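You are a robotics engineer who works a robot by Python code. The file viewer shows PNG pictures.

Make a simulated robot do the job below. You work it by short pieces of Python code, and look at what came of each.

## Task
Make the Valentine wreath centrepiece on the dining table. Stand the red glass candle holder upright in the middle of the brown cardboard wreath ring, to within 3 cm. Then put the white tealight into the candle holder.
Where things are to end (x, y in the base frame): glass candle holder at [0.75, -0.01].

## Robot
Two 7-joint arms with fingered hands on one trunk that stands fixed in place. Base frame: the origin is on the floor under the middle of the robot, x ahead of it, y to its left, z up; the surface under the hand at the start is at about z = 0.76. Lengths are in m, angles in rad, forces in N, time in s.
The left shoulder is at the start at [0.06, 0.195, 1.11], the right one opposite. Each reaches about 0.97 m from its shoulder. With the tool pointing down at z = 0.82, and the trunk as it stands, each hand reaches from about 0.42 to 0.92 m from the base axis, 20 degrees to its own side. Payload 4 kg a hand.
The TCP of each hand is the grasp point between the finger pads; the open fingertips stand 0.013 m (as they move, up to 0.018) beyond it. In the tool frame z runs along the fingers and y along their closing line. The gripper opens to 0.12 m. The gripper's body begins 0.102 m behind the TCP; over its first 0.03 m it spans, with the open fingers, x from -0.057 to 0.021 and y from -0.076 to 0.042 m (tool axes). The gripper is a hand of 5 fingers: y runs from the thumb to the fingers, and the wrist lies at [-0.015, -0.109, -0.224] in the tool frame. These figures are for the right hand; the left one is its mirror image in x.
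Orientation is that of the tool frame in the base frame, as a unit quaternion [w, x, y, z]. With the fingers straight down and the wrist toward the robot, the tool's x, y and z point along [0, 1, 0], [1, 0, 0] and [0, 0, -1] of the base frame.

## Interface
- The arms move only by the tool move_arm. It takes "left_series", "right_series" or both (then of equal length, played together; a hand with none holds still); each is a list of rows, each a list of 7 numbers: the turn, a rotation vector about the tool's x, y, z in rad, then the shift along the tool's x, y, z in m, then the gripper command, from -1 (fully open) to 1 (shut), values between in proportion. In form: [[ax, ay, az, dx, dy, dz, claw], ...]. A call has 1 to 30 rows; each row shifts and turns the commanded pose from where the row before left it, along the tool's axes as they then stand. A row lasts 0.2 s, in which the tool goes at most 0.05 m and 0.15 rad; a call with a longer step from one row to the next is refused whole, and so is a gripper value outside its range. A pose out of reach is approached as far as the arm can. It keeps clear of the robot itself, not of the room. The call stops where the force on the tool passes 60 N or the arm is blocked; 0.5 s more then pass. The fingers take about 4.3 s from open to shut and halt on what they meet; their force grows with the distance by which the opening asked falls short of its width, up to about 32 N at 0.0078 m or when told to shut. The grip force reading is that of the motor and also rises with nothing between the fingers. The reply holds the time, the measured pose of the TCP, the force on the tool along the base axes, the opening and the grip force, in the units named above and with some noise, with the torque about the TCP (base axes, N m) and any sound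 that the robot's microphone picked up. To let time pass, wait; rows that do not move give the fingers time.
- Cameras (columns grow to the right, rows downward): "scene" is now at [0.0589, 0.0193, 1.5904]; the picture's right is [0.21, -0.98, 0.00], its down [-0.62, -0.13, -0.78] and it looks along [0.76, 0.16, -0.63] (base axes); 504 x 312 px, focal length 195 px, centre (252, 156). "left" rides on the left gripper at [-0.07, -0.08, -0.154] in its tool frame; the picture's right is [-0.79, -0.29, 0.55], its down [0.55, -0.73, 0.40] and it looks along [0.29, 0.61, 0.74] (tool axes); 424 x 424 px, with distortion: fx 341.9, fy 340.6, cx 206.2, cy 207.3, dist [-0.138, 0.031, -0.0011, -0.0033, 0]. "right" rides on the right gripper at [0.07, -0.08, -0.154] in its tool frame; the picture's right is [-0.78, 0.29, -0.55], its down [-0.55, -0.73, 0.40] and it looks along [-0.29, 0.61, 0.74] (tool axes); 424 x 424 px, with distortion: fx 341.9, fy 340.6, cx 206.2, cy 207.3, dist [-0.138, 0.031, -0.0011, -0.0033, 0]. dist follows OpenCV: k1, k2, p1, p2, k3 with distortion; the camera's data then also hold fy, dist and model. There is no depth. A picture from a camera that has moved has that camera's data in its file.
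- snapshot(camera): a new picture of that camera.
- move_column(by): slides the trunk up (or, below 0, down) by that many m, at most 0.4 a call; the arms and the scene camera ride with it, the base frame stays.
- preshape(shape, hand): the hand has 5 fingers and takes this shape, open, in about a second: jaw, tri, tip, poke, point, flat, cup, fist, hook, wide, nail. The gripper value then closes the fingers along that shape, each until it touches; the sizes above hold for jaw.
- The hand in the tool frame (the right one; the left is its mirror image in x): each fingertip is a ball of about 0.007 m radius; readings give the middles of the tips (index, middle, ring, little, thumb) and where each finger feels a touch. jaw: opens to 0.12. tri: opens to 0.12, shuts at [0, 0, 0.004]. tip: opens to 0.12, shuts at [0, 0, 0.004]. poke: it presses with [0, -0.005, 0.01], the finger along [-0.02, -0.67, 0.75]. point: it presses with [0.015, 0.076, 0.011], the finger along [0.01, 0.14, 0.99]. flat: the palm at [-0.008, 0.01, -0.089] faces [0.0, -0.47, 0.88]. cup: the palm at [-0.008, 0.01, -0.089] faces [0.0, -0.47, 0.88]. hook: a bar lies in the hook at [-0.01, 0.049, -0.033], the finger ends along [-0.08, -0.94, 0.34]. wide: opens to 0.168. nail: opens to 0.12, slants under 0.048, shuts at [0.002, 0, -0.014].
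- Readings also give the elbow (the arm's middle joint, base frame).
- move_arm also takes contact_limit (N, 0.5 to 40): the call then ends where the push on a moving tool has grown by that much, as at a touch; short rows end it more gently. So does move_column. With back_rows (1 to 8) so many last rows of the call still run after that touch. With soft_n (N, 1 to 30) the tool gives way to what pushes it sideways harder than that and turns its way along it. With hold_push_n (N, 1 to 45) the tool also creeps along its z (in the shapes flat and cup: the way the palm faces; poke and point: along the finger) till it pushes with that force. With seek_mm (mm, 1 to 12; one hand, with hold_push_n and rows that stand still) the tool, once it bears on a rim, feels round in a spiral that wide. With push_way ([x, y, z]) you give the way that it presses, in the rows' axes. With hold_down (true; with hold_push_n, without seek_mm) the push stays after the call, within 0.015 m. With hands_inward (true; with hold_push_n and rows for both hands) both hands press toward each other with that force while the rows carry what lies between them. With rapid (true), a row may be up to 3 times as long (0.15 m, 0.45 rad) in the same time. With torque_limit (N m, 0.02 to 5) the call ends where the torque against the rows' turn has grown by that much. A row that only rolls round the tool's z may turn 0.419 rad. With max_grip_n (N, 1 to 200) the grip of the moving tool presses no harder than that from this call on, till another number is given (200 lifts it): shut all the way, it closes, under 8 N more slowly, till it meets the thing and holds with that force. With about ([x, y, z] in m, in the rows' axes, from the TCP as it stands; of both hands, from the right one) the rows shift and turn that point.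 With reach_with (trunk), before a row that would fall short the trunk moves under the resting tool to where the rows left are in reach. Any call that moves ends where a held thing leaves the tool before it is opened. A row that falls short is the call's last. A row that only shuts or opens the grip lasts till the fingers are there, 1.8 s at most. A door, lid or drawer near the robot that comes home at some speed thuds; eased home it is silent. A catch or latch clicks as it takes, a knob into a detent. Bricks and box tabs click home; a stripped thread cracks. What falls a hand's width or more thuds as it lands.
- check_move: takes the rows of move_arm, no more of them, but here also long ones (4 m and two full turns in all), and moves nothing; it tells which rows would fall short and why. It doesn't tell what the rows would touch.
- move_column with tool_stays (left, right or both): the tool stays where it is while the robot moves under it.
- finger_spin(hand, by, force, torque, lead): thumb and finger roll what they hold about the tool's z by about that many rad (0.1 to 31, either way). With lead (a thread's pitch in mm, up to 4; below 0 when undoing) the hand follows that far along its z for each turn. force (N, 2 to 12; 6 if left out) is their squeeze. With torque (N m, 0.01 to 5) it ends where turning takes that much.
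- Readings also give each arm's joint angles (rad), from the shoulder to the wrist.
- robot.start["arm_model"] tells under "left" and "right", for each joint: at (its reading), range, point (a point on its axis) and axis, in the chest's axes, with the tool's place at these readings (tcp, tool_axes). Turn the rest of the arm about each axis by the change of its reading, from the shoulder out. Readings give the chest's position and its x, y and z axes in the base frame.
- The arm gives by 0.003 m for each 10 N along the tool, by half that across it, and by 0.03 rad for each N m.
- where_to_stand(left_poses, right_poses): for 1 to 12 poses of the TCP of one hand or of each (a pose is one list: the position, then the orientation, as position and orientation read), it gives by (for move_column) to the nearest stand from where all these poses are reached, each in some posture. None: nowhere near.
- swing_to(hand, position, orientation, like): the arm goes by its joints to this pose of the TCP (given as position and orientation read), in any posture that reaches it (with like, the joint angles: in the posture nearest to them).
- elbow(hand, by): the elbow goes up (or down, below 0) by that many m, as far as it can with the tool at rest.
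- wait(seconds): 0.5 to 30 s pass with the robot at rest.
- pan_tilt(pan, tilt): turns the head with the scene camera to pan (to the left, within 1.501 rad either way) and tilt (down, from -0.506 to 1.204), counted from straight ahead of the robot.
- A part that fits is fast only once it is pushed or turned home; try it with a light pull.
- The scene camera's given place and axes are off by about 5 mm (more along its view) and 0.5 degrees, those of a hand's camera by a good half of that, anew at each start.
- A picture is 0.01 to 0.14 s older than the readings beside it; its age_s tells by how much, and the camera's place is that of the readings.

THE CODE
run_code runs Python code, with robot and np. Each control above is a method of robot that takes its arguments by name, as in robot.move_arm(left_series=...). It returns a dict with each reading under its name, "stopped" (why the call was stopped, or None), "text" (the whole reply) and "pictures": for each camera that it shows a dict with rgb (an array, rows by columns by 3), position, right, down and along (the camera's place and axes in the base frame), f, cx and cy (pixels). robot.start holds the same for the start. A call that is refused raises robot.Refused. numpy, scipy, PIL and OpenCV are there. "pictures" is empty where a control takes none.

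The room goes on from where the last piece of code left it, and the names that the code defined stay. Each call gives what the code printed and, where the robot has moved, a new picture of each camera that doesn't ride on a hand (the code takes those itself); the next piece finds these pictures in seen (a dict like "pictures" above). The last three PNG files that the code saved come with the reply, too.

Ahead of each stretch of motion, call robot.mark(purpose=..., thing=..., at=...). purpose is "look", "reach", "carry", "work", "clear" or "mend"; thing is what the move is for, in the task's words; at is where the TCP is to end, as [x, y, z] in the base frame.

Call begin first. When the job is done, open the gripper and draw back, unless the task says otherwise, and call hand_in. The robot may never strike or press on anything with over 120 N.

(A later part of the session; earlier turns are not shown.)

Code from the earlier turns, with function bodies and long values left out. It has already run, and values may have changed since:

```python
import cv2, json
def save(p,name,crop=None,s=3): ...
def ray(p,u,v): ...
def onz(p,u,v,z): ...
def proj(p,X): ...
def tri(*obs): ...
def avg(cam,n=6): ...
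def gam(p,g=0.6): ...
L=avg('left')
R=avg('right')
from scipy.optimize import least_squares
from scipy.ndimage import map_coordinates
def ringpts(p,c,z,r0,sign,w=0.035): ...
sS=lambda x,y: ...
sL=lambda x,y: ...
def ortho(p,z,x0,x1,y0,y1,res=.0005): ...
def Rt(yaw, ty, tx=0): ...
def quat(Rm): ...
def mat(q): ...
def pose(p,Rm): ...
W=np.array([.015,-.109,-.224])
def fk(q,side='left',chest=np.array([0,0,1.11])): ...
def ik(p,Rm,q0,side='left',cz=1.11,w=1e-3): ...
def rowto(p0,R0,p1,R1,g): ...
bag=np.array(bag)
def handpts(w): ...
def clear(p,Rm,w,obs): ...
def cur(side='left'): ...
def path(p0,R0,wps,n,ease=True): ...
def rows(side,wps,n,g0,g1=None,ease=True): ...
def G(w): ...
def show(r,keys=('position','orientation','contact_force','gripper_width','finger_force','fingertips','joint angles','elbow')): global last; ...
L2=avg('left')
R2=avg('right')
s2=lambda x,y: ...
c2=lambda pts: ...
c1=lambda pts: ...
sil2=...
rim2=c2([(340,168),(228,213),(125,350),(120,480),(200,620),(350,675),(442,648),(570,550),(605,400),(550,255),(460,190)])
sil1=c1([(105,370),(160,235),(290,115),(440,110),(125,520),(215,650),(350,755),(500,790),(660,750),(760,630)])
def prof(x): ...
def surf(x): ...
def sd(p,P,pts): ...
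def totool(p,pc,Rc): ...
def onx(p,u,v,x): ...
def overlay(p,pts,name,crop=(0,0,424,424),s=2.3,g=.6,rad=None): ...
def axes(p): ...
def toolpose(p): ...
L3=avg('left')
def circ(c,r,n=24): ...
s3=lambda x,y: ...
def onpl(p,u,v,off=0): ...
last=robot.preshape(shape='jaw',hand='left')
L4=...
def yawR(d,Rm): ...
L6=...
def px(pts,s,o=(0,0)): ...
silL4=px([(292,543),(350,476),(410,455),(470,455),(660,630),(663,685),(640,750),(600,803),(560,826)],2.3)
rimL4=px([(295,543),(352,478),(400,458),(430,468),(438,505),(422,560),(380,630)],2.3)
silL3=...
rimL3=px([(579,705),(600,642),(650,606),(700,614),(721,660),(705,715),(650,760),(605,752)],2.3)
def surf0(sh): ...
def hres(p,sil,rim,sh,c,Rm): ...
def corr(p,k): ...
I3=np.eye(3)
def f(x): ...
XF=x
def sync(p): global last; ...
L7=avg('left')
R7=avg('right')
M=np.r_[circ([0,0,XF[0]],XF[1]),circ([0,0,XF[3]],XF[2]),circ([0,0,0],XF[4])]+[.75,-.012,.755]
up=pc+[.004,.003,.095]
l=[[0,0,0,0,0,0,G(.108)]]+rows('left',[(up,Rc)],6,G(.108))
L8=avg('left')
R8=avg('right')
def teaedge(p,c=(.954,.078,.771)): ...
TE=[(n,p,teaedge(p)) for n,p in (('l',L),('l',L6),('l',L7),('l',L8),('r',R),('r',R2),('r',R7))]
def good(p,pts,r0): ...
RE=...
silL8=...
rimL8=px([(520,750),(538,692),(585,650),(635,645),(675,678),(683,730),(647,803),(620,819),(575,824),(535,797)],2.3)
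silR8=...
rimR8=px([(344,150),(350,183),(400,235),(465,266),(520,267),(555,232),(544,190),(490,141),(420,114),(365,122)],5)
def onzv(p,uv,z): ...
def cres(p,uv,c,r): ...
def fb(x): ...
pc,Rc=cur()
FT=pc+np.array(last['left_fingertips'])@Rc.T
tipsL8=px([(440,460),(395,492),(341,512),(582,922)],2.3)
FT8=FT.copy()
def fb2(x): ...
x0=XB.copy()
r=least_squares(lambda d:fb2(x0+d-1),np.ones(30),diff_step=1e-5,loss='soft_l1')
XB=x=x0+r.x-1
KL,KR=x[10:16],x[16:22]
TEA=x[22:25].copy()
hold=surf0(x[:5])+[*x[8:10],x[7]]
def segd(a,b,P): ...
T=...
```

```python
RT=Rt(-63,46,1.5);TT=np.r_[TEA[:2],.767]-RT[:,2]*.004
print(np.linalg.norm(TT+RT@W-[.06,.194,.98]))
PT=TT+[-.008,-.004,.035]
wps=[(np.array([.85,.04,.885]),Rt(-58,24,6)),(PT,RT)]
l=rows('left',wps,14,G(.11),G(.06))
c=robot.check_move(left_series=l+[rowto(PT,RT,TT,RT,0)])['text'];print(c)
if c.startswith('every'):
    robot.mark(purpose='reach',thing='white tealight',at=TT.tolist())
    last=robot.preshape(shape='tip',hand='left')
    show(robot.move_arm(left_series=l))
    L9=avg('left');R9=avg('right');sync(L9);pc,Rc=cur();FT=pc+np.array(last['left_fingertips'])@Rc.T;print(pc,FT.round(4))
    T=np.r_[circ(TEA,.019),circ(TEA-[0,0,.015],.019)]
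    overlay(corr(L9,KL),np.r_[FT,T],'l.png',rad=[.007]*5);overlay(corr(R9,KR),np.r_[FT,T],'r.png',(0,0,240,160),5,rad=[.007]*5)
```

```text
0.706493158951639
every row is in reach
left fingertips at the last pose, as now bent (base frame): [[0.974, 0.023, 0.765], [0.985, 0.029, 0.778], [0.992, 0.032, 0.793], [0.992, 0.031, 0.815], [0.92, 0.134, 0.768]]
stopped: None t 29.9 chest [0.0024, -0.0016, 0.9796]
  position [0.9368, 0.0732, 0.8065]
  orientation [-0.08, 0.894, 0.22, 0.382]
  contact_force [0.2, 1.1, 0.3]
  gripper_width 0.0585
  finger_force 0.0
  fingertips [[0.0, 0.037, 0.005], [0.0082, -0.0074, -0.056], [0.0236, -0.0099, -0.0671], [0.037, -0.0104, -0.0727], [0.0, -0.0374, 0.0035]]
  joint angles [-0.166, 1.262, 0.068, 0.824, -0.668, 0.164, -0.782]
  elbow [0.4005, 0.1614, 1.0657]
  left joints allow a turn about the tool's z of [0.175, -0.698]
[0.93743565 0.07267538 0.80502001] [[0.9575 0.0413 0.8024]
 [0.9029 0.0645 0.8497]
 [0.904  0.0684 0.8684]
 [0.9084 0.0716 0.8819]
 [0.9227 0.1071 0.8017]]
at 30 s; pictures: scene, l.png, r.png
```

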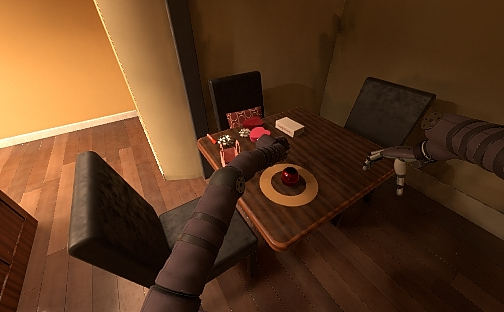

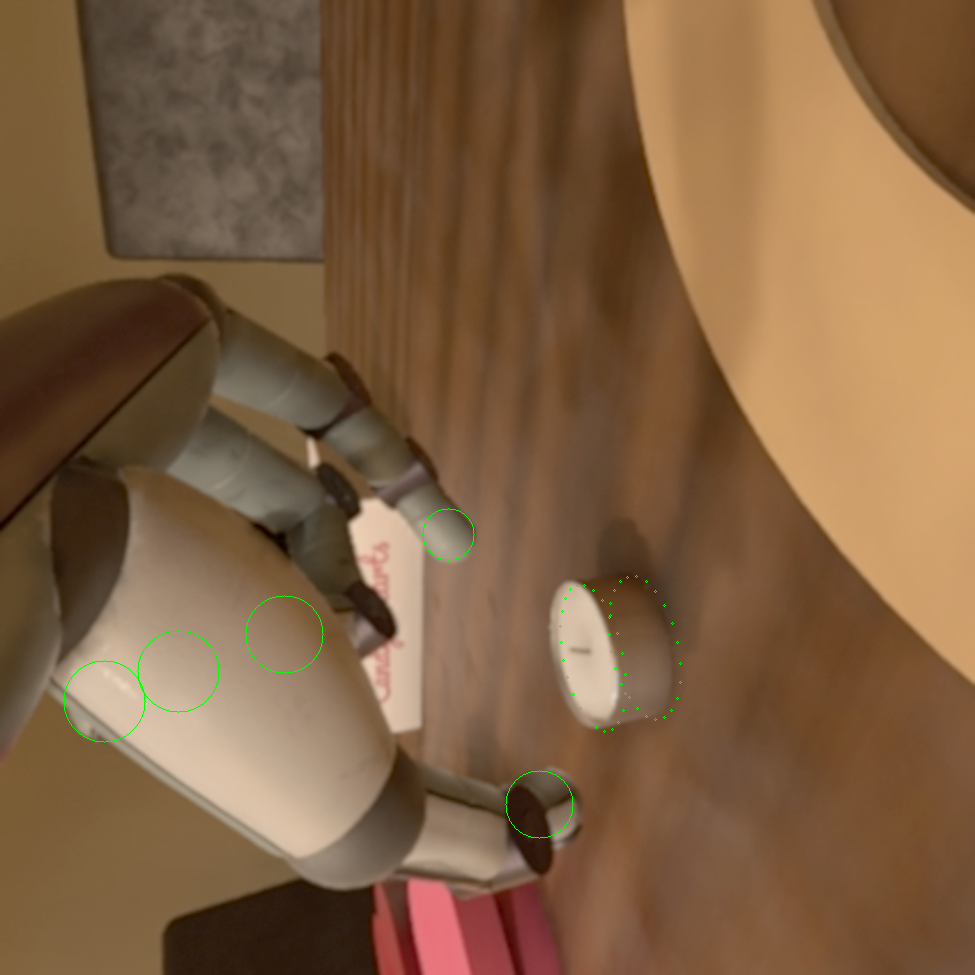

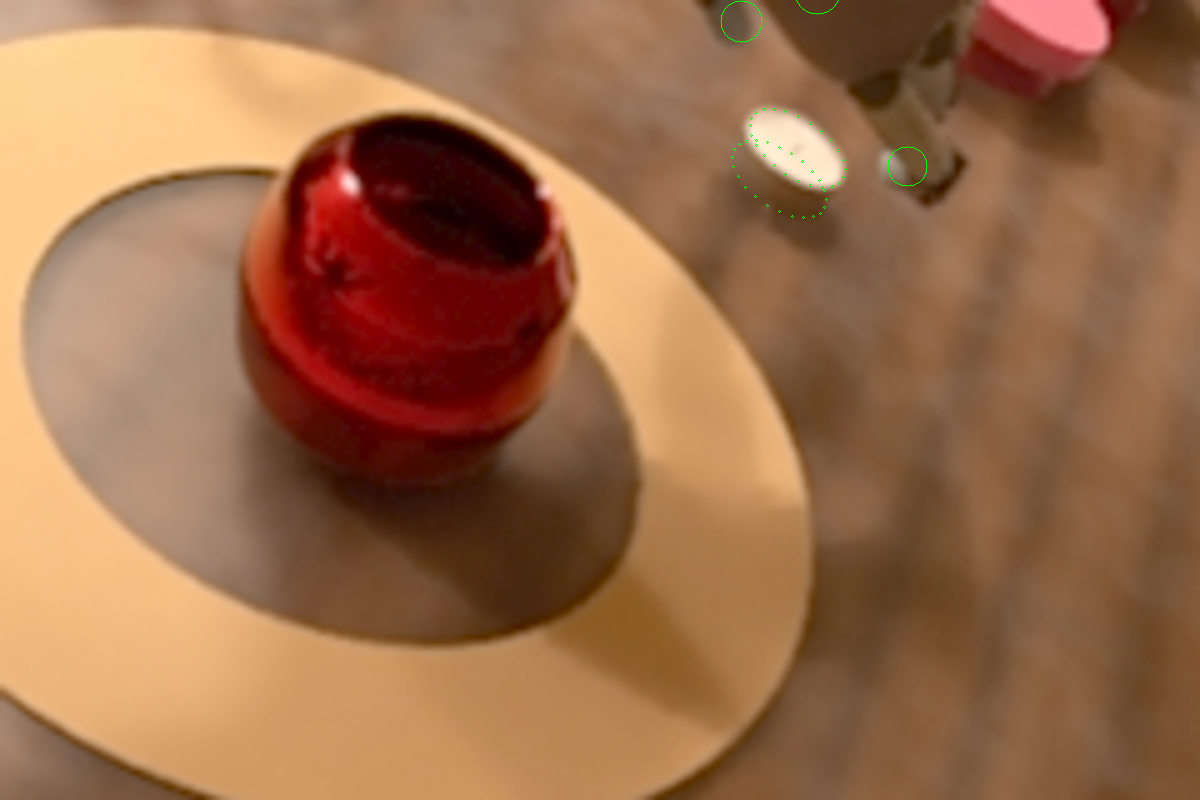

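```python
FT9=FT.copy()
save(gam(L9,.7),'l.png',(225,235,310,330),10)
TE.append(('l',L9,teaedge(corr(L9,KL),TEA+[.001,0,.001])))
e=ringpts(corr(L9,KL),XB[26:28],XB[28],XB[29],-1,.008);print(len(e));RE.append(('l',L9,e))
def fb3(x):
    return np.r_[fb2(x),(proj(corr(L9,x[10:16]),FT9[[0,4]])-px([(450,535),(548,804)],2.3)).ravel()*.7,(proj(corr(R9,x[16:22]),FT9[[0,4]])-px([(902,168),(738,25)],5)).ravel()*.7]
x0=XB.copy()
r=least_squares(lambda d:fb3(x0+d-1),np.ones(30),diff_step=1e-5,loss='soft_l1');XB=x=x0+r.x-1
print('shape',x[:5].round(4),'zt',x[7].round(4),'holder',x[5:7].round(4),x[8:10].round(4));print('kl',x[10:16].round(4),'kr',x[16:22].round(4));print('tea',x[22:26].round(4),'ring',x[26:].round(4),np.sqrt(np.mean(r.fun**2)))
KL,KR=x[10:16],x[16:22];TEA=x[22:25].copy()
eR=teaedge(corr(R9,KR),TEA)
rr=least_squares(lambda y:np.r_[cres(corr(L9,KL),TE[-1][2],y[:3],y[3]),cres(corr(R9,KR),eR,y[:3],y[3])],np.r_[TEA,.0185],loss='soft_l1');print(rr.x.round(4))
T=np.r_[circ(TEA,.019),circ(TEA-[0,0,.015],.019)]
overlay(corr(L9,KL),T,'l2.png',(225,235,310,330),10,g=.7)
```

```text
16
shape [0.0805 0.028  0.0414 0.0417 0.0284] zt 0.7589 holder [0.8458 0.3846] [ 0.7473 -0.0151]
kl [ 0.0053  0.0005 -0.0003  0.0012  0.0017  0.0035] kr [-0.0007 -0.0006 -0.0036 -0.0034 -0.0017  0.0065]
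tea [0.9476 0.0777 0.7749 0.0181] ring [ 0.7456 -0.0119  0.7619  0.1409] 0.7463909290816502
[0.9453 0.0769 0.7758 0.0177]
at 30 s; pictures: l.png, l2.png
```

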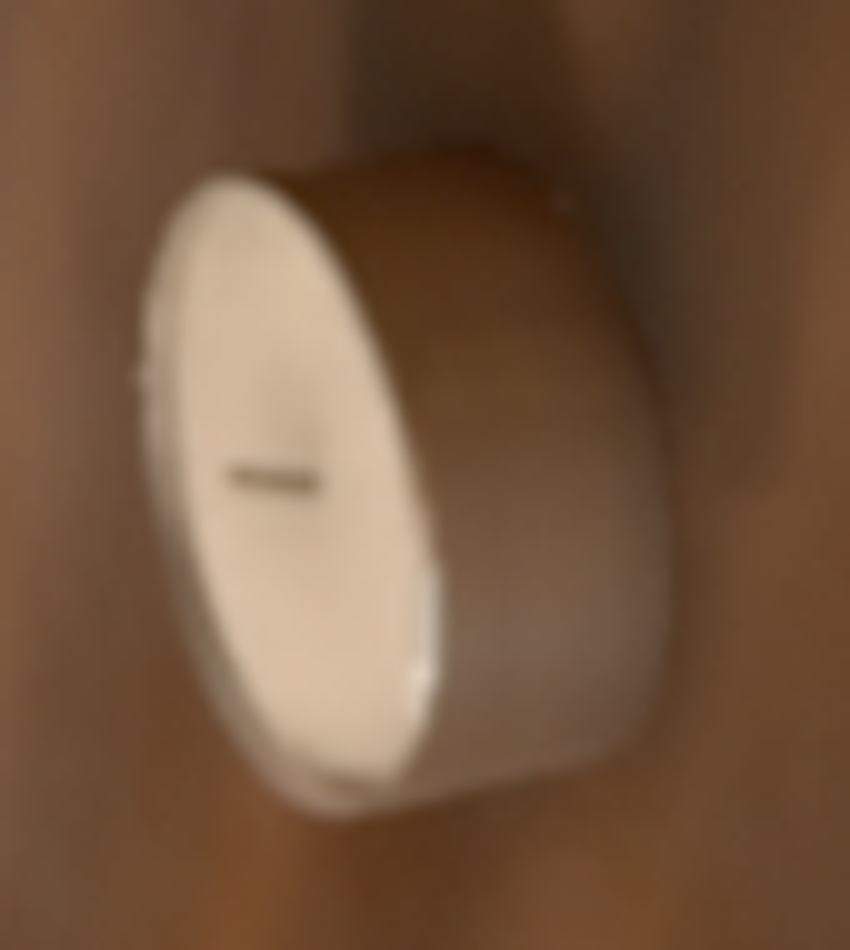

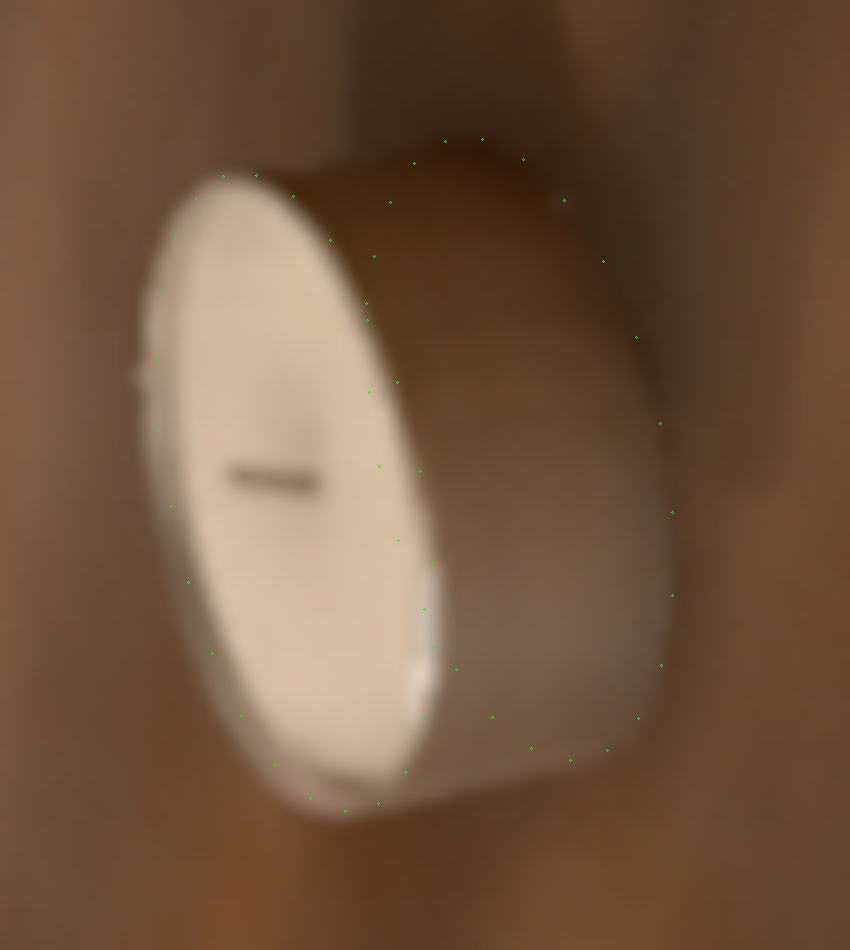

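```python
pc,Rc=cur();mid=(FT9[0]+FT9[4])/2
TT=pc+np.array([.9475,.0778,.7695])-mid
robot.mark(purpose='reach',thing='white tealight',at=TT.tolist())
l=rows('left',[(TT,Rc)],6,G(.06),G(.054))
show(robot.move_arm(left_series=l,contact_limit=4))
L10=avg('left');R10=avg('right');sync(L10);pc,Rc=cur();FT=pc+np.array(last['left_fingertips'])@Rc.T;print(pc,FT[[0,4]].round(4),FT[[0,4]].mean(0))
overlay(corr(L10,KL),np.r_[FT[[0,4]],T],'l.png',(130,190,310,390),5,rad=[.007]*2);overlay(corr(R10,KR),np.r_[FT[[0,4]],T],'r.png',(110,0,210,80),10,rad=[.007]*2)
```

```text
stopped: None t 32.4 chest [0.0024, -0.0016, 0.9796]
  position [0.9453, 0.0763, 0.7733]
  orientation [-0.08, 0.894, 0.22, 0.382]
  contact_force [0.1, 0.7, 0.7]
  gripper_width 0.0544
  finger_force 0.2
  fingertips [[0.0003, 0.0346, 0.0055], [0.0082, -0.0074, -0.056], [0.0236, -0.0099, -0.0671], [0.037, -0.0104, -0.0727], [0.0, -0.0358, 0.0045]]
  joint angles [-0.124, 1.353, 0.134, 0.724, -0.707, 0.176, -0.819]
  elbow [0.4097, 0.1622, 1.0351]
  left joints allow a turn about the tool's z of [0.175, -0.524]
[0.94537728 0.07797858 0.77385601] [[0.9649 0.049  0.771 ]
 [0.932  0.1112 0.7699]] [0.94842985 0.08012821 0.7704732 ]
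at 32 s; pictures: scene, l.png, r.png
```

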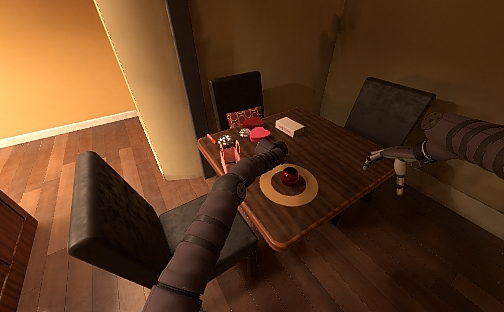

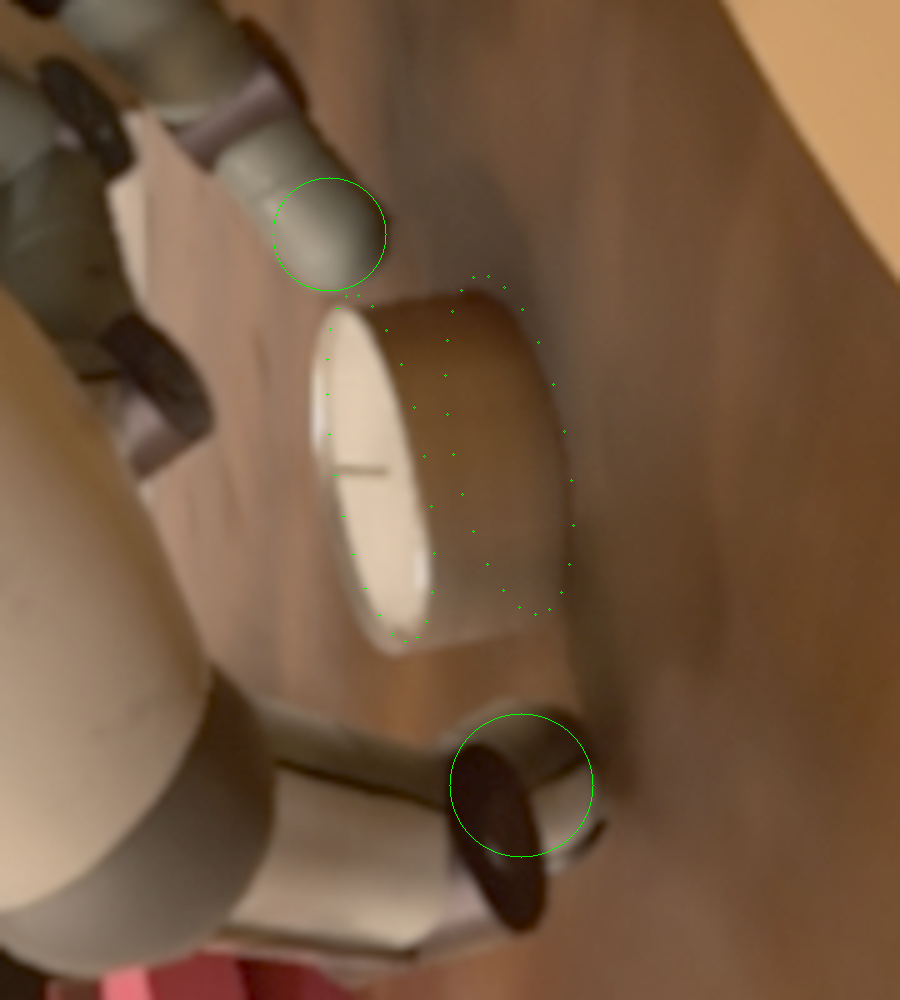

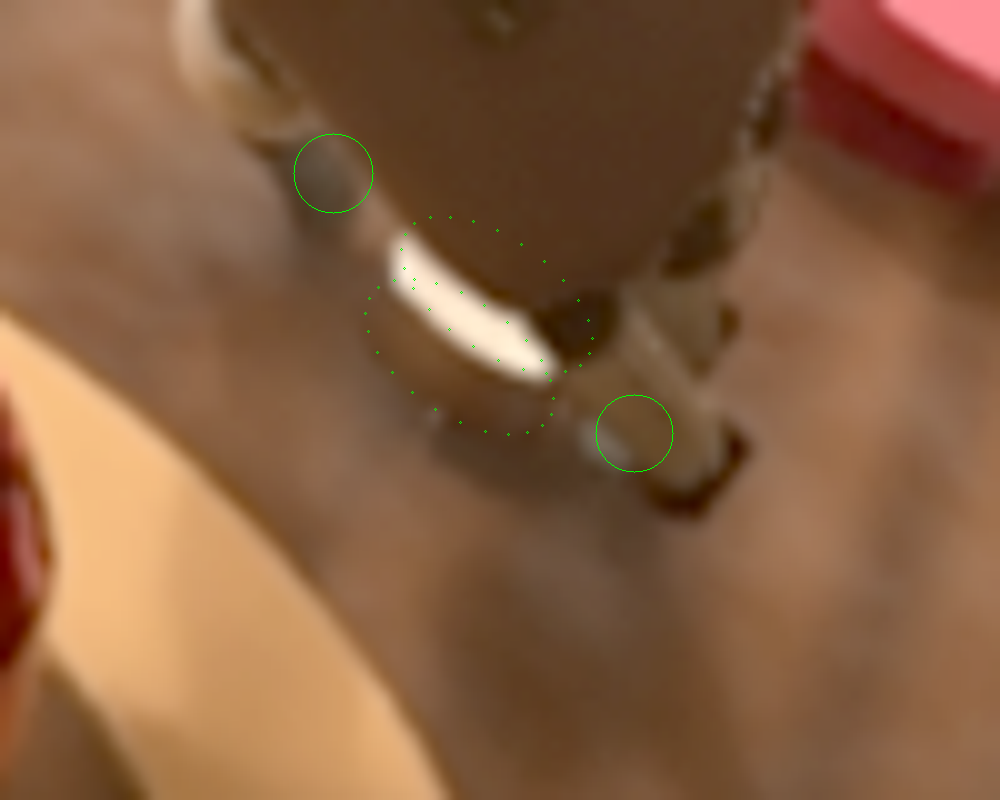

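```python
show(robot.move_arm(left_series=[[0,0,0,0,0,0,1]],max_grip_n=5))
L11=avg('left');R11=avg('right');sync(L11);pc,Rc=cur();FT=pc+np.array(last['left_fingertips'])@Rc.T;print(pc,FT[[0,4]].round(4),FT[[0,4]].mean(0))
overlay(corr(L11,KL),np.r_[FT[[0,4]],T],'l.png',(130,190,310,390),5,rad=[.007]*2);overlay(corr(R11,KR),np.r_[FT[[0,4]],T],'r.png',(110,0,210,80),10,rad=[.007]*2)
```

```text
stopped: None t 34.0 chest [0.0024, -0.0016, 0.9796]
  position [0.9453, 0.0764, 0.7732]
  orientation [-0.08, 0.894, 0.22, 0.382]
  contact_force [0.2, 0.0, 0.3]
  gripper_width 0.0317
  finger_force 5.0
  fingertips [[0.0003, 0.0187, 0.0044], [0.008, -0.0066, -0.064], [0.0237, -0.0088, -0.0733], [0.0366, -0.0081, -0.0792], [0.0006, -0.0286, 0.0039]]
  joint angles [-0.124, 1.353, 0.134, 0.724, -0.705, 0.176, -0.819]
  elbow [0.4097, 0.1622, 1.0351]
  left_mean force [0.15, -0.1, 0.06]
  left_touch [[-0.0003, 0.0154, 0.0037], None, None, None, [0.0003, -0.0228, 0.0033]]
  right_mean force [-0.11, 0.14, -0.03]
  left joints allow a turn about the tool's z of [0.175, -0.524]
[0.94537543 0.07808214 0.77375003] [[0.9569 0.0629 0.7713]
 [0.9352 0.105  0.7708]] [0.94607913 0.08393607 0.77107351]
at 34 s; pictures: scene, l.png, r.png
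```

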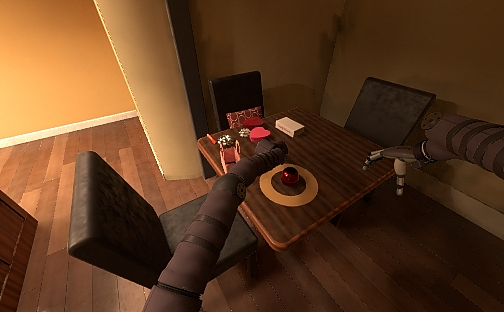

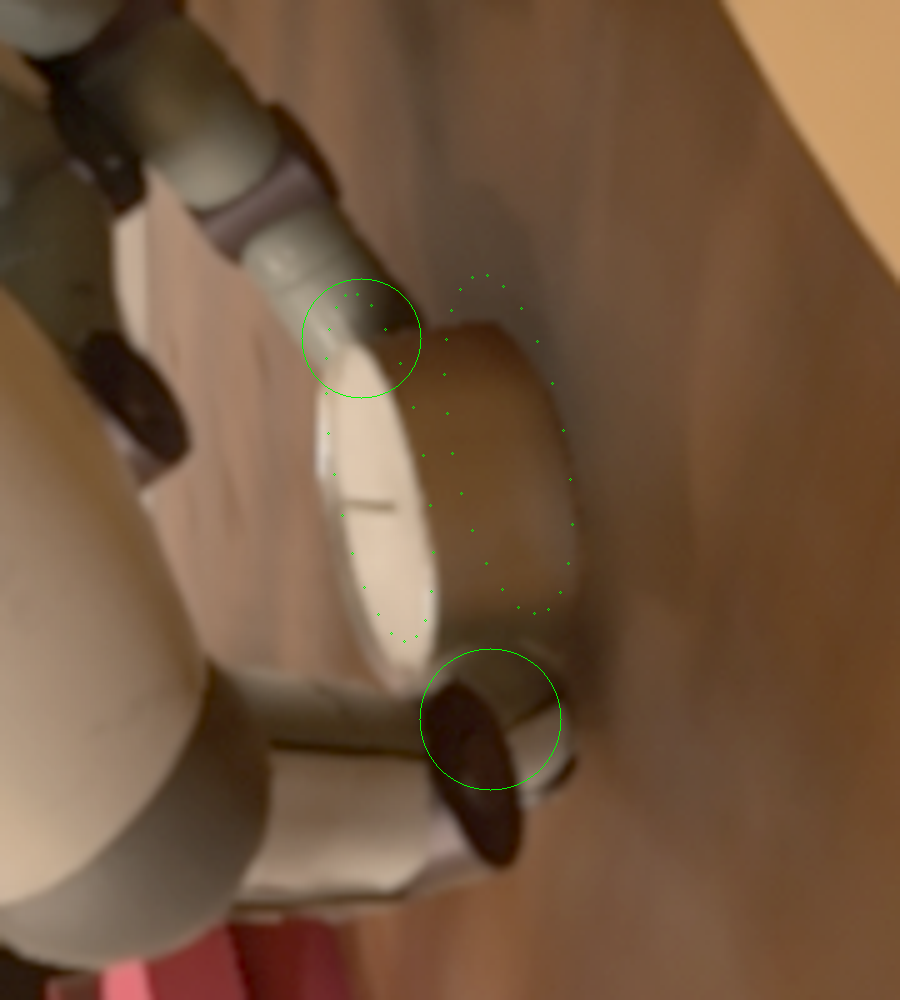

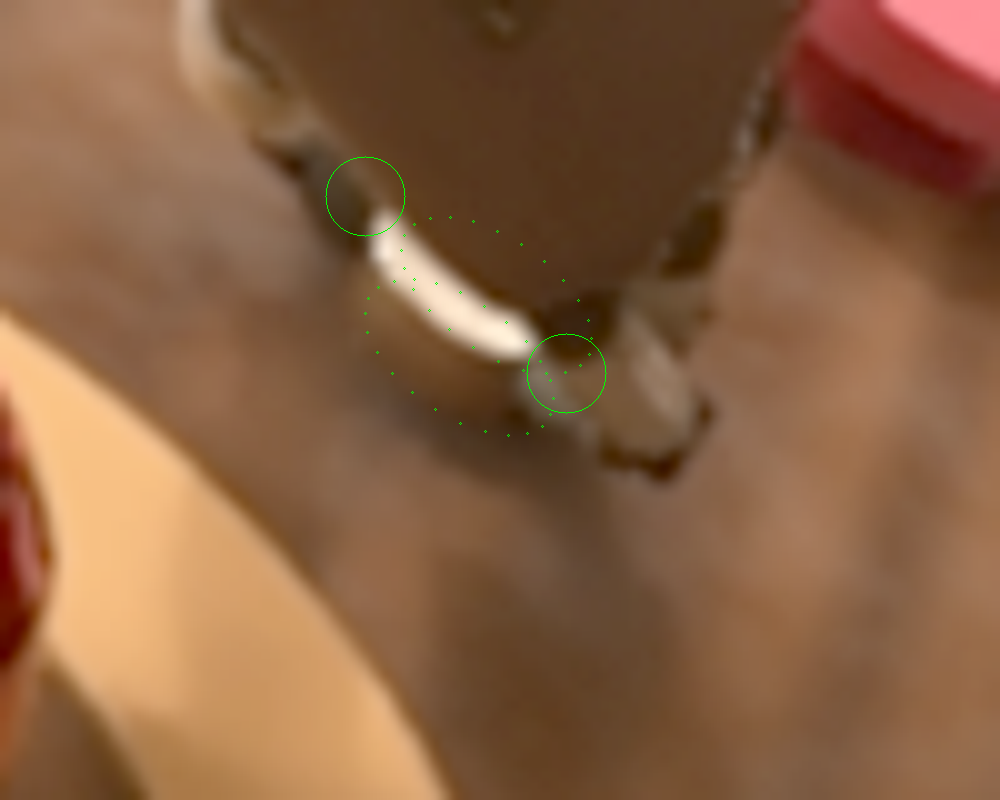

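```python
pc,Rc=cur();PG2,RG2=pc.copy(),Rc.copy()
CT=np.array([0,-.0037,.0035])
MOUTH=np.r_[XB[8:10],XB[7]+XB[0]];print(MOUTH)
hold=surf0(XB[:5])+[*XB[8:10],XB[7]]
def carry(dy):
    Rf=yawR(dy,Rc);pf=MOUTH+[0,0,.0112+.022]-Rf@CT
    return [(pc+[-.004,0,.05],Rc),(np.array([.87,.045,.892]),yawR(dy*.4,Rc)),(pf+[.03,.014,.014],yawR(dy*.85,Rc)),(pf,Rf)]
for dy in (15,0,-10,-20,-30):
    PP,RR=path(pc,Rc,carry(dy),18);q=np.array(last['left_joint angles']);Q=[q];cl=[]
    for p,Rm in zip(PP[1:],RR[1:]):
        q,e=ik(p,Rm,q,cz=.9796);Q.append(q);pts=fk(q,chest=np.array([0,0,.9796]));fe=pts[2][5]-.065*pts[3][5]
        c=clear(p,Rm,.035,np.r_[hold,bag]);cl.append([c['cam'],c['wrist'],c['palm'],segd(pts[2][3],fe,np.r_[hold,bag])-.047])
    Q=np.array(Q);print(dy,Q[-1].round(2),'min q6',Q[:,5].min().round(2),'maxstep',np.abs(np.diff(Q,axis=0)).max().round(2),np.min(cl,0),pts[2][3].round(2))
    print(robot.check_move(left_series=rows('left',carry(dy),18,1))['text'].split('\n')[0])
```

```text
[ 0.74725402 -0.01506057  0.83938819]
15 [-1.13  1.2  -0.95  1.58 -0.05 -0.05 -0.29] min q6 -0.05 maxstep 0.16 [0.039 0.076 0.082 0.057] [ 0.23 -0.04  1.18]
every row is in reach
0 [-0.94  0.94 -0.67  1.69 -0.18 -0.19 -0.62] min q6 -0.19 maxstep 0.12 [0.039 0.075 0.081 0.057] [0.26 0.04 1.23]
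every row is in reach
-10 [-0.7   0.79 -0.38  1.73 -0.34 -0.21 -0.79] min q6 -0.21 maxstep 0.12 [0.039 0.076 0.082 0.057] [0.28 0.11 1.25]
every row is in reach
-20 [-0.34  0.71  0.02  1.75 -0.55 -0.13 -0.94] min q6 -0.13 maxstep 0.12 [0.039 0.076 0.082 0.058] [0.3  0.2  1.24]
every row is in reach
-30 [ 0.1   0.76  0.54  1.71 -0.68  0.06 -1.16] min q6 0.06 maxstep 0.11 [0.039 0.076 0.082 0.058] [0.32 0.28 1.2 ]
every row is in reach
at 34 s; pictures: scene
```

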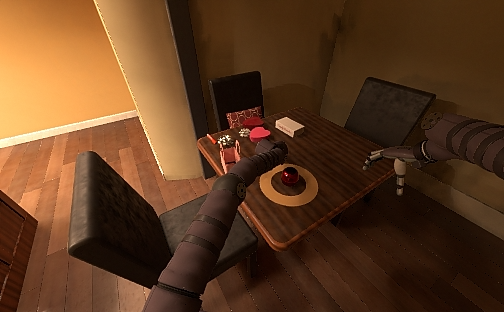

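```python
wps=carry(-30)
robot.mark(purpose='carry',thing='white tealight',at=(wps[-1][0]-[0,0,.024]).tolist())
show(robot.move_arm(left_series=rows('left',wps,18,1)))
L12=avg('left');R12=avg('right');sync(L12);pc,Rc=cur();FT=pc+np.array(last['left_fingertips'])@Rc.T;print(pc,wps[-1][0],FT[[0,4]].round(4),pc+Rc@CT)
def teamodel(pc,Rc):
    c=pc+Rc@CT;return np.r_[circ(c+[0,0,.0043],.019),circ(c-[0,0,.0112],.019),circ(MOUTH,.0265,48)]
T=teamodel(pc,Rc)
overlay(corr(L12,KL),np.r_[FT[[0,4]],T],'l.png',(150,190,350,390),5,rad=[.007]*2);overlay(corr(R12,KR),np.r_[FT[[0,4]],T],'r.png',(30,0,150,110),8,rad=[.007]*2)
```

```text
stopped: None t 39.0 chest [0.002, -0.0014, 0.9796]
  position [0.7439, -0.0198, 0.8741]
  orientation [0.021, 0.92, -0.018, 0.391]
  contact_force [0.0, 0.1, -0.5]
  gripper_width 0.0317
  finger_force 4.3
  fingertips [[0.0003, 0.0187, 0.0044], [0.0079, -0.0059, -0.0676], [0.0239, -0.007, -0.0769], [0.0367, -0.0081, -0.0823], [0.0, -0.0295, 0.0026]]
  joint angles [0.094, 0.745, 0.527, 1.733, -0.691, 0.04, -1.15]
  elbow [0.3191, 0.2779, 1.2014]
  left_touch [[0.0002, 0.0147, 0.004], None, None, None, [-0.0001, -0.0233, 0.004]]
  left joints allow a turn about the tool's z of [3.142, -6.283]
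[ 0.74390241 -0.01847682  0.87335749] [ 0.74455931 -0.01857245  0.87510716] [[ 0.7464 -0.0374  0.871 ]
 [ 0.7472  0.0108  0.8709]] [ 0.74660796 -0.01496267  0.87085334]
at 39 s; pictures: scene, l.png, r.png
```

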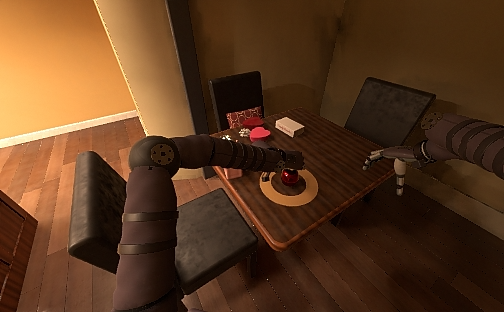

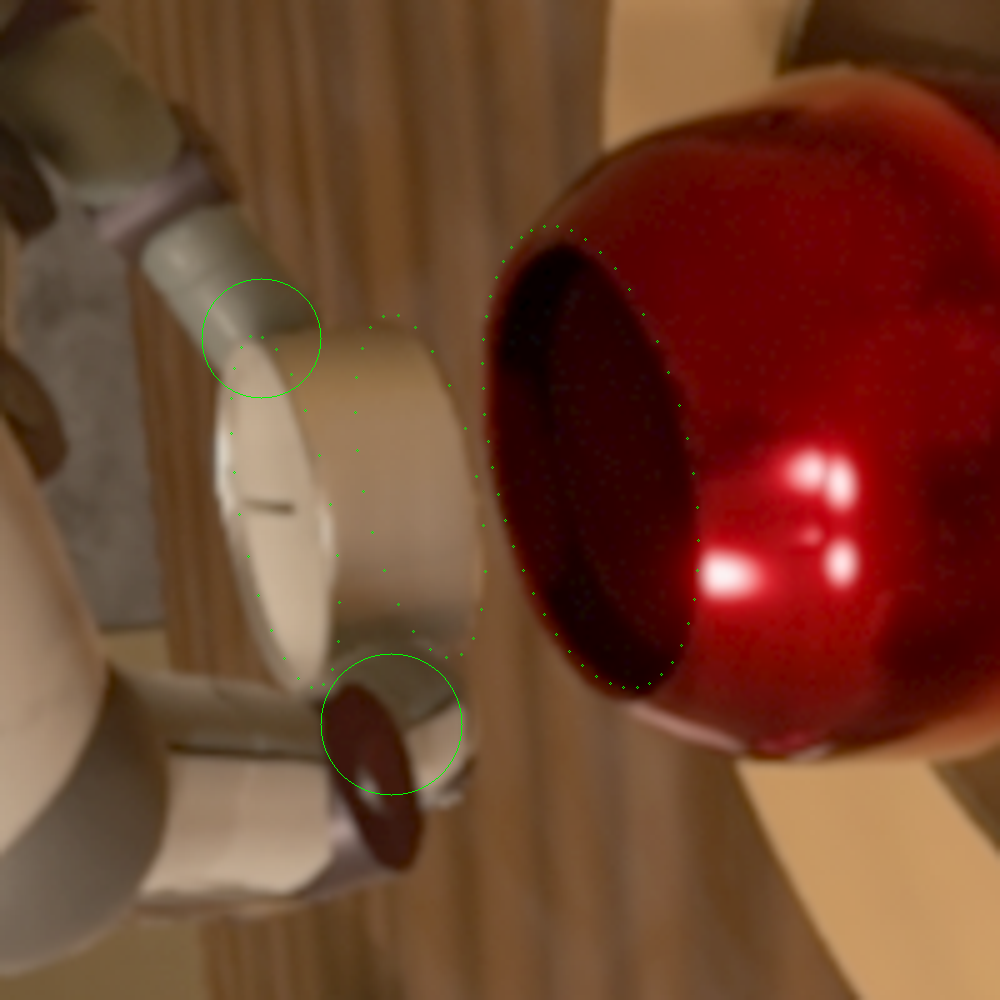

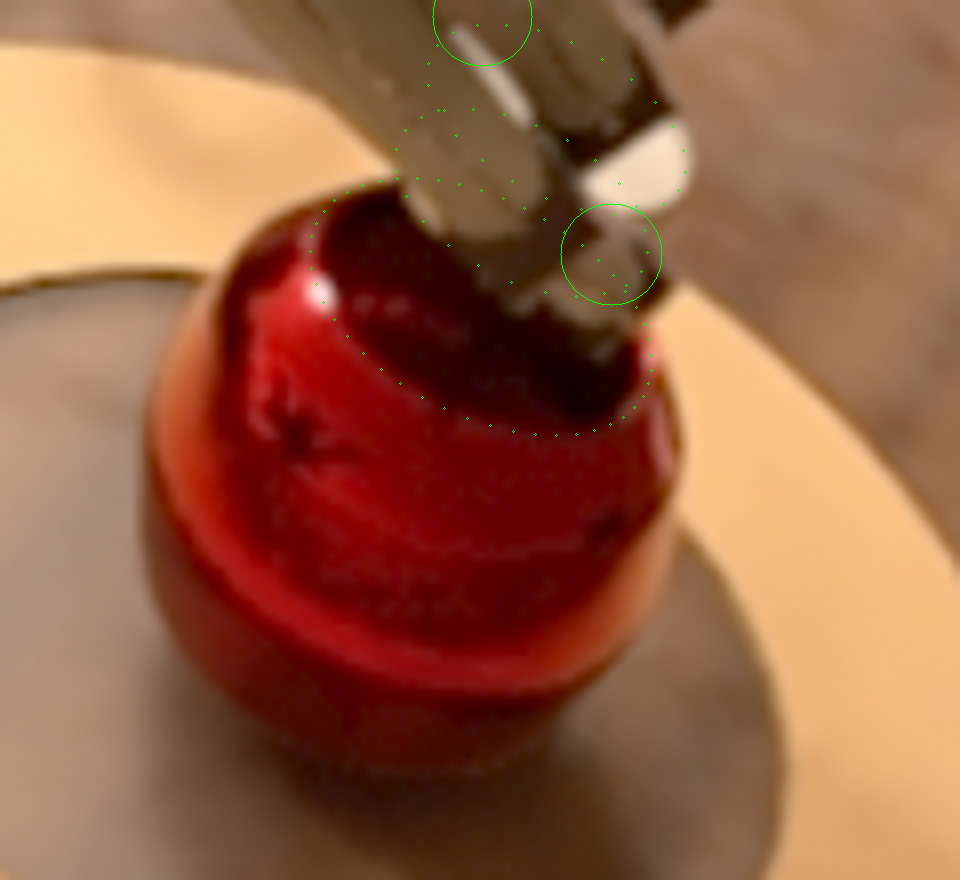

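```python
pf=pc+[.0005,0,-.0215]
robot.mark(purpose='carry',thing='white tealight',at=pf.tolist())
show(robot.move_arm(left_series=rows('left',[(pf,Rc)],6,1),contact_limit=2.5))
L13=avg('left');R13=avg('right');sync(L13);pc,Rc=cur();FT=pc+np.array(last['left_fingertips'])@Rc.T;print(pc,FT[[0,4]].round(4),pc+Rc@CT)
T=teamodel(pc,Rc)
overlay(corr(L13,KL),np.r_[FT[[0,4]],T],'l.png',(150,190,350,390),5,rad=[.007]*2);overlay(corr(R13,KR),np.r_[FT[[0,4]],T],'r.png',(30,0,150,110),8,rad=[.007]*2)
```

```text
stopped: None t 40.8 chest [0.002, -0.0014, 0.9796]
  position [0.7455, -0.0183, 0.8531]
  orientation [0.021, 0.92, -0.018, 0.391]
  contact_force [0.7, 0.6, -0.1]
  gripper_width 0.0317
  finger_force 5.0
  fingertips [[0.0003, 0.0187, 0.0044], [0.0079, -0.0059, -0.0676], [0.0239, -0.007, -0.0769], [0.0367, -0.0081, -0.0823], [0.0, -0.0295, 0.0026]]
  joint angles [0.08, 0.77, 0.487, 1.74, -0.691, -0.005, -1.161]
  elbow [0.331, 0.2764, 1.1946]
  left_touch [[0.0006, 0.0149, 0.0033], None, None, None, [0.0001, -0.0228, 0.0041]]
  left joints allow a turn about the tool's z of [4.538, -6.283]
[ 0.74440839 -0.01750551  0.85262192] [[ 0.7469 -0.0364  0.8502]
 [ 0.7477  0.0118  0.8501]] [ 0.74711207 -0.01399395  0.85011213]
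at 41 s; pictures: scene, l.png, r.png
```

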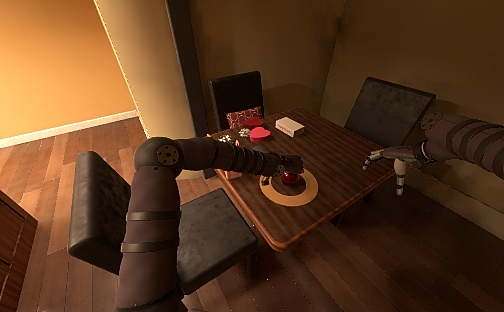

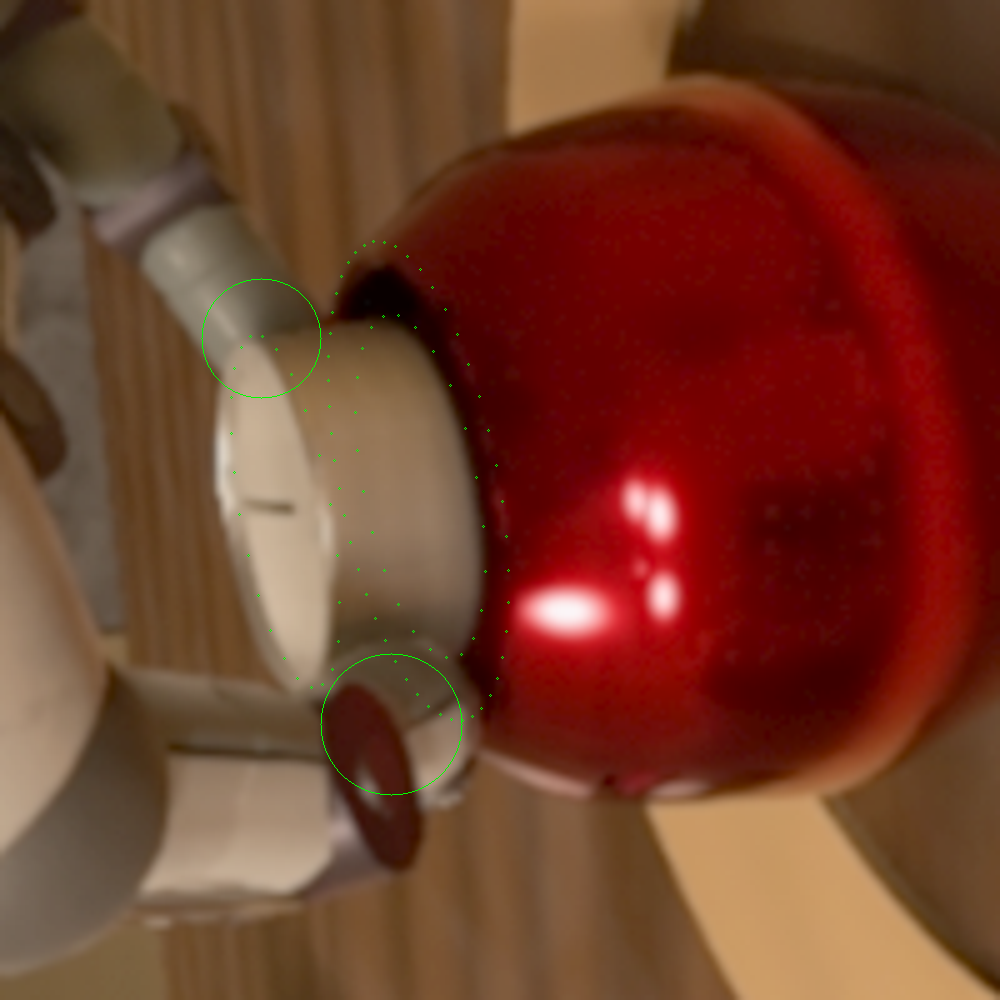

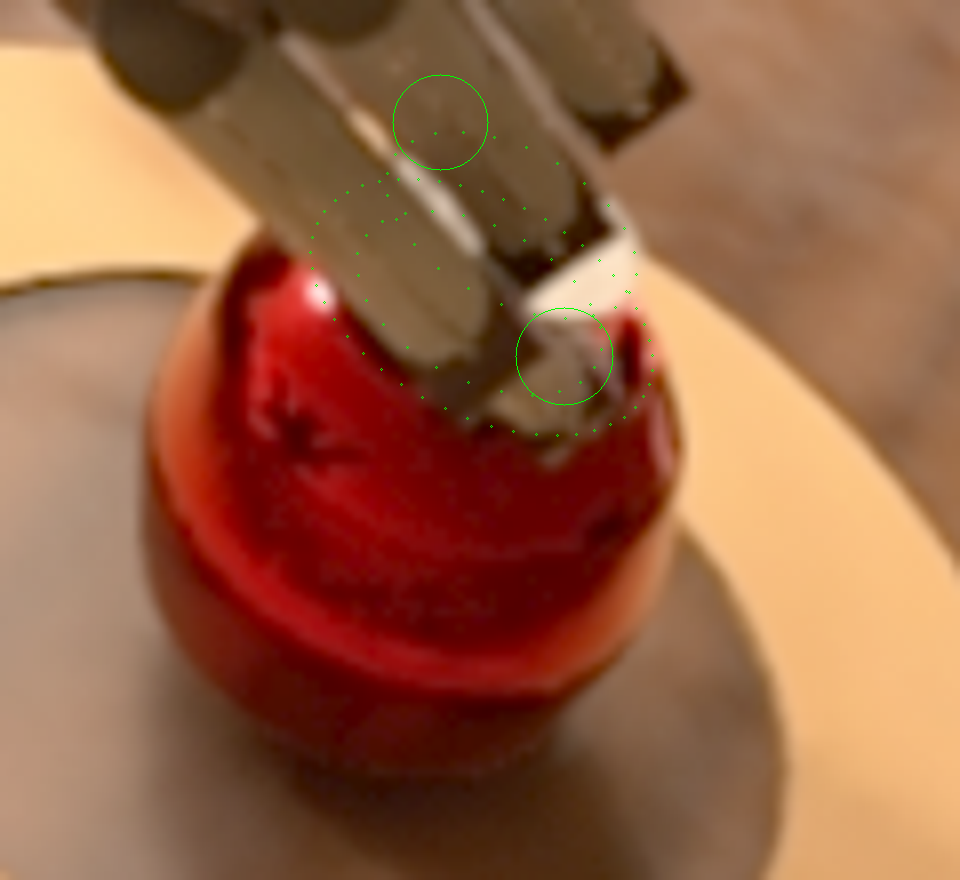

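```python
UP=np.array([.755,-.005,1.04]);RU=Rt(-55,0,3)
robot.mark(purpose='clear',thing='white tealight',at=UP.tolist())
show(robot.move_arm(left_series=[[0,0,0,0,0,0,G(.056)]]))
print([ln for ln in last['text'].split('\n') if 'sound' in ln or 'heard' in ln])
L14=avg('left',3);sync(L14);pc,Rc=cur()
save(gam(L14),'l0.png',(150,190,400,400),3)
if not last.get('left_touch') or all(t is None for t in last['left_touch']):
    l=rows('left',[(pc+[0,0,.045],Rc),(UP,RU)],16,G(.056),G(.10))
    c=robot.check_move(left_series=l)['text'];print(c,np.linalg.norm(np.array(l)[:,:3],axis=1).max())
    if c.startswith('every'):
        show(robot.move_arm(left_series=l))
        L15=avg('left',10);R15=avg('right');sync(L15)
        u,v=proj(corr(L15,KL),MOUTH)[0].astype(int)
        save(gam(L15,.5),'l.png',(u-70,v-70,u+70,v+70),6);overlay(corr(R15,KR),circ(MOUTH,.0265),'r.png',(0,0,200,200),4)
```

```text
stopped: None t 42.2 chest [0.002, -0.0014, 0.9796]
  position [0.7455, -0.0182, 0.8531]
  orientation [0.021, 0.92, -0.018, 0.391]
  contact_force [0.3, 0.5, 0.6]
  gripper_width 0.0563
  finger_force 0.2
  fingertips [[0.0, 0.0351, 0.0044], [0.0082, -0.0069, -0.0554], [0.0241, -0.0101, -0.0657], [0.0365, -0.0094, -0.0741], [-0.0003, -0.036, 0.0044]]
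  joint angles [0.082, 0.771, 0.489, 1.74, -0.691, -0.005, -1.161]
  elbow [0.331, 0.2764, 1.1946]
  left_mean force [-0.25, 0.09, 0.0]
  right_mean force [0.24, 0.19, -0.13]
  left joints allow a turn about the tool's z of [4.538, -6.283]
[]
every row is in reach
left fingertips at the last pose, as now bent (base frame): [[0.776, -0.036, 1.037], [0.757, 0.006, 1.096], [0.768, 0.018, 1.106], [0.778, 0.026, 1.114], [0.736, 0.022, 1.034]] 0.1260304816876226
stopped: None t 45.9 chest [0.0022, -0.0016, 0.9796]
  position [0.7558, -0.0065, 1.0399]
  orientation [0.026, 0.954, 0.3, 0.008]
  contact_force [0.3, 0.8, 0.0]
  gripper_width 0.1005
  finger_force 0.0
  fingertips [[0.0005, 0.0568, 0.0053], [0.0082, -0.0069, -0.0554], [0.0241, -0.0101, -0.0657], [0.0363, -0.0111, -0.0725], [0.0, -0.0581, 0.0046]]
  joint angles [-0.154, 0.935, 0.651, 0.703, -0.504, 1.157, -0.478]
  elbow [0.3543, 0.1947, 1.1781]
  left joints allow a turn about the tool's z of [0.175, -1.745]
at 46 s; pictures: scene, l0.png, l.png, r.png
```

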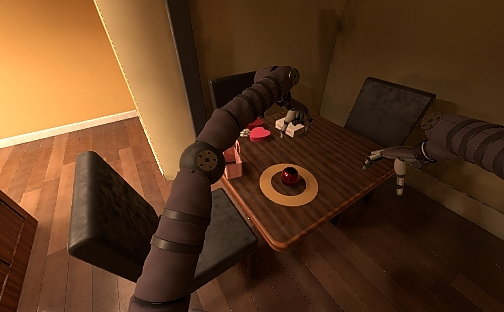

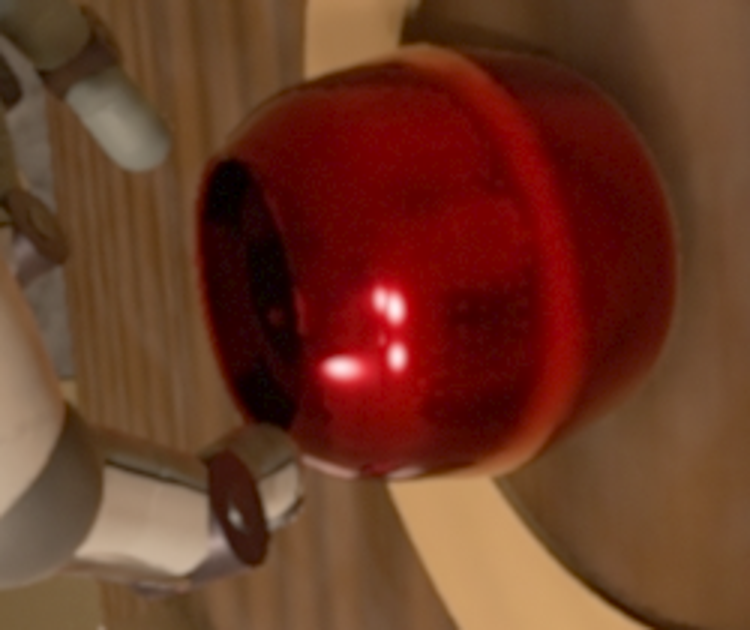

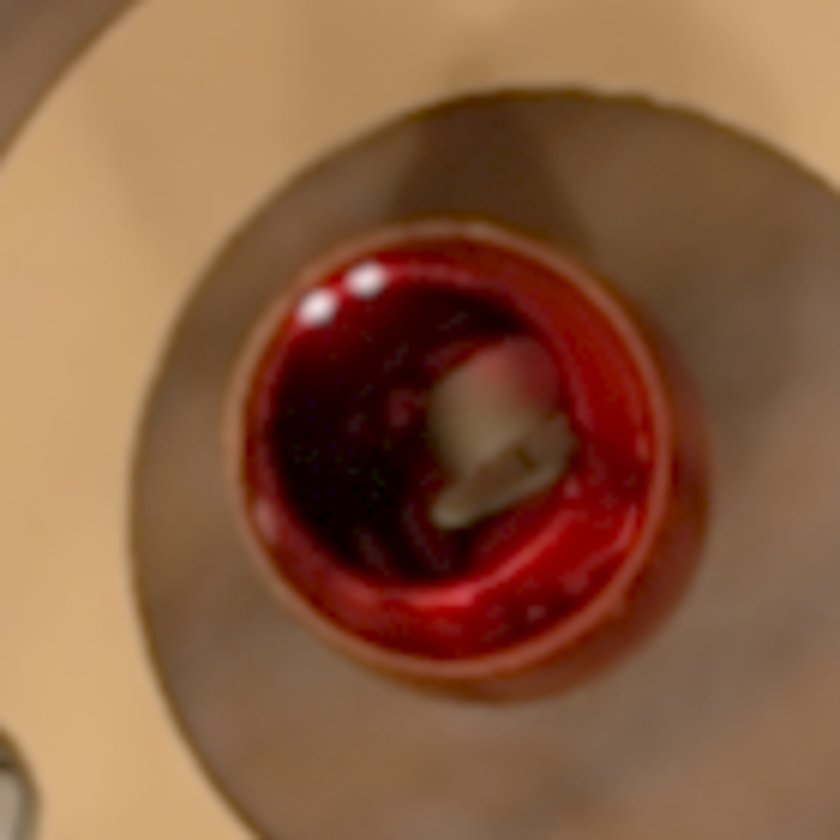

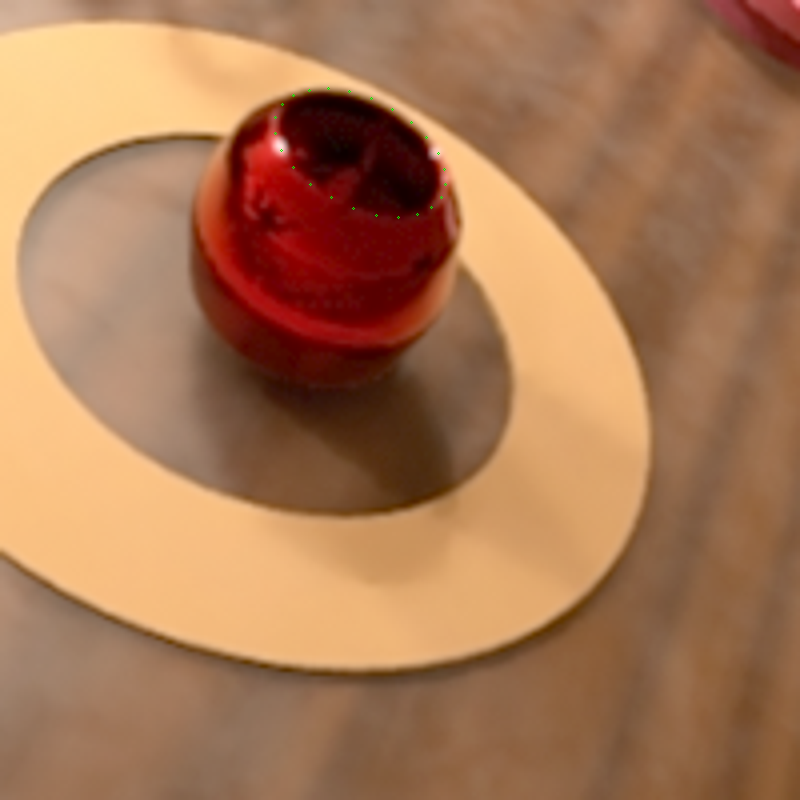

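```python
L15=avg('left',30);C15=corr(L15,KL)
print(u,v,C15['position'])
cr=(u-35,v-35,u+35,v+35)
im=L15['rgb'].astype(float);im=np.clip(im/70,0,1)**.6*255
q=dict(L15);q['rgb']=im.astype(np.uint8);save(q,'l.png',cr,14)
g=np.clip(L15['rgb'][:,:,1].astype(float)/45,0,1)**.6*255
q['rgb']=np.dstack([g]*3).astype(np.uint8);save(q,'l2.png',cr,14)
```

```text
331 328 [0.64500226 0.0248295  1.18590707]
at 46 s; pictures: l.png, l2.png
```

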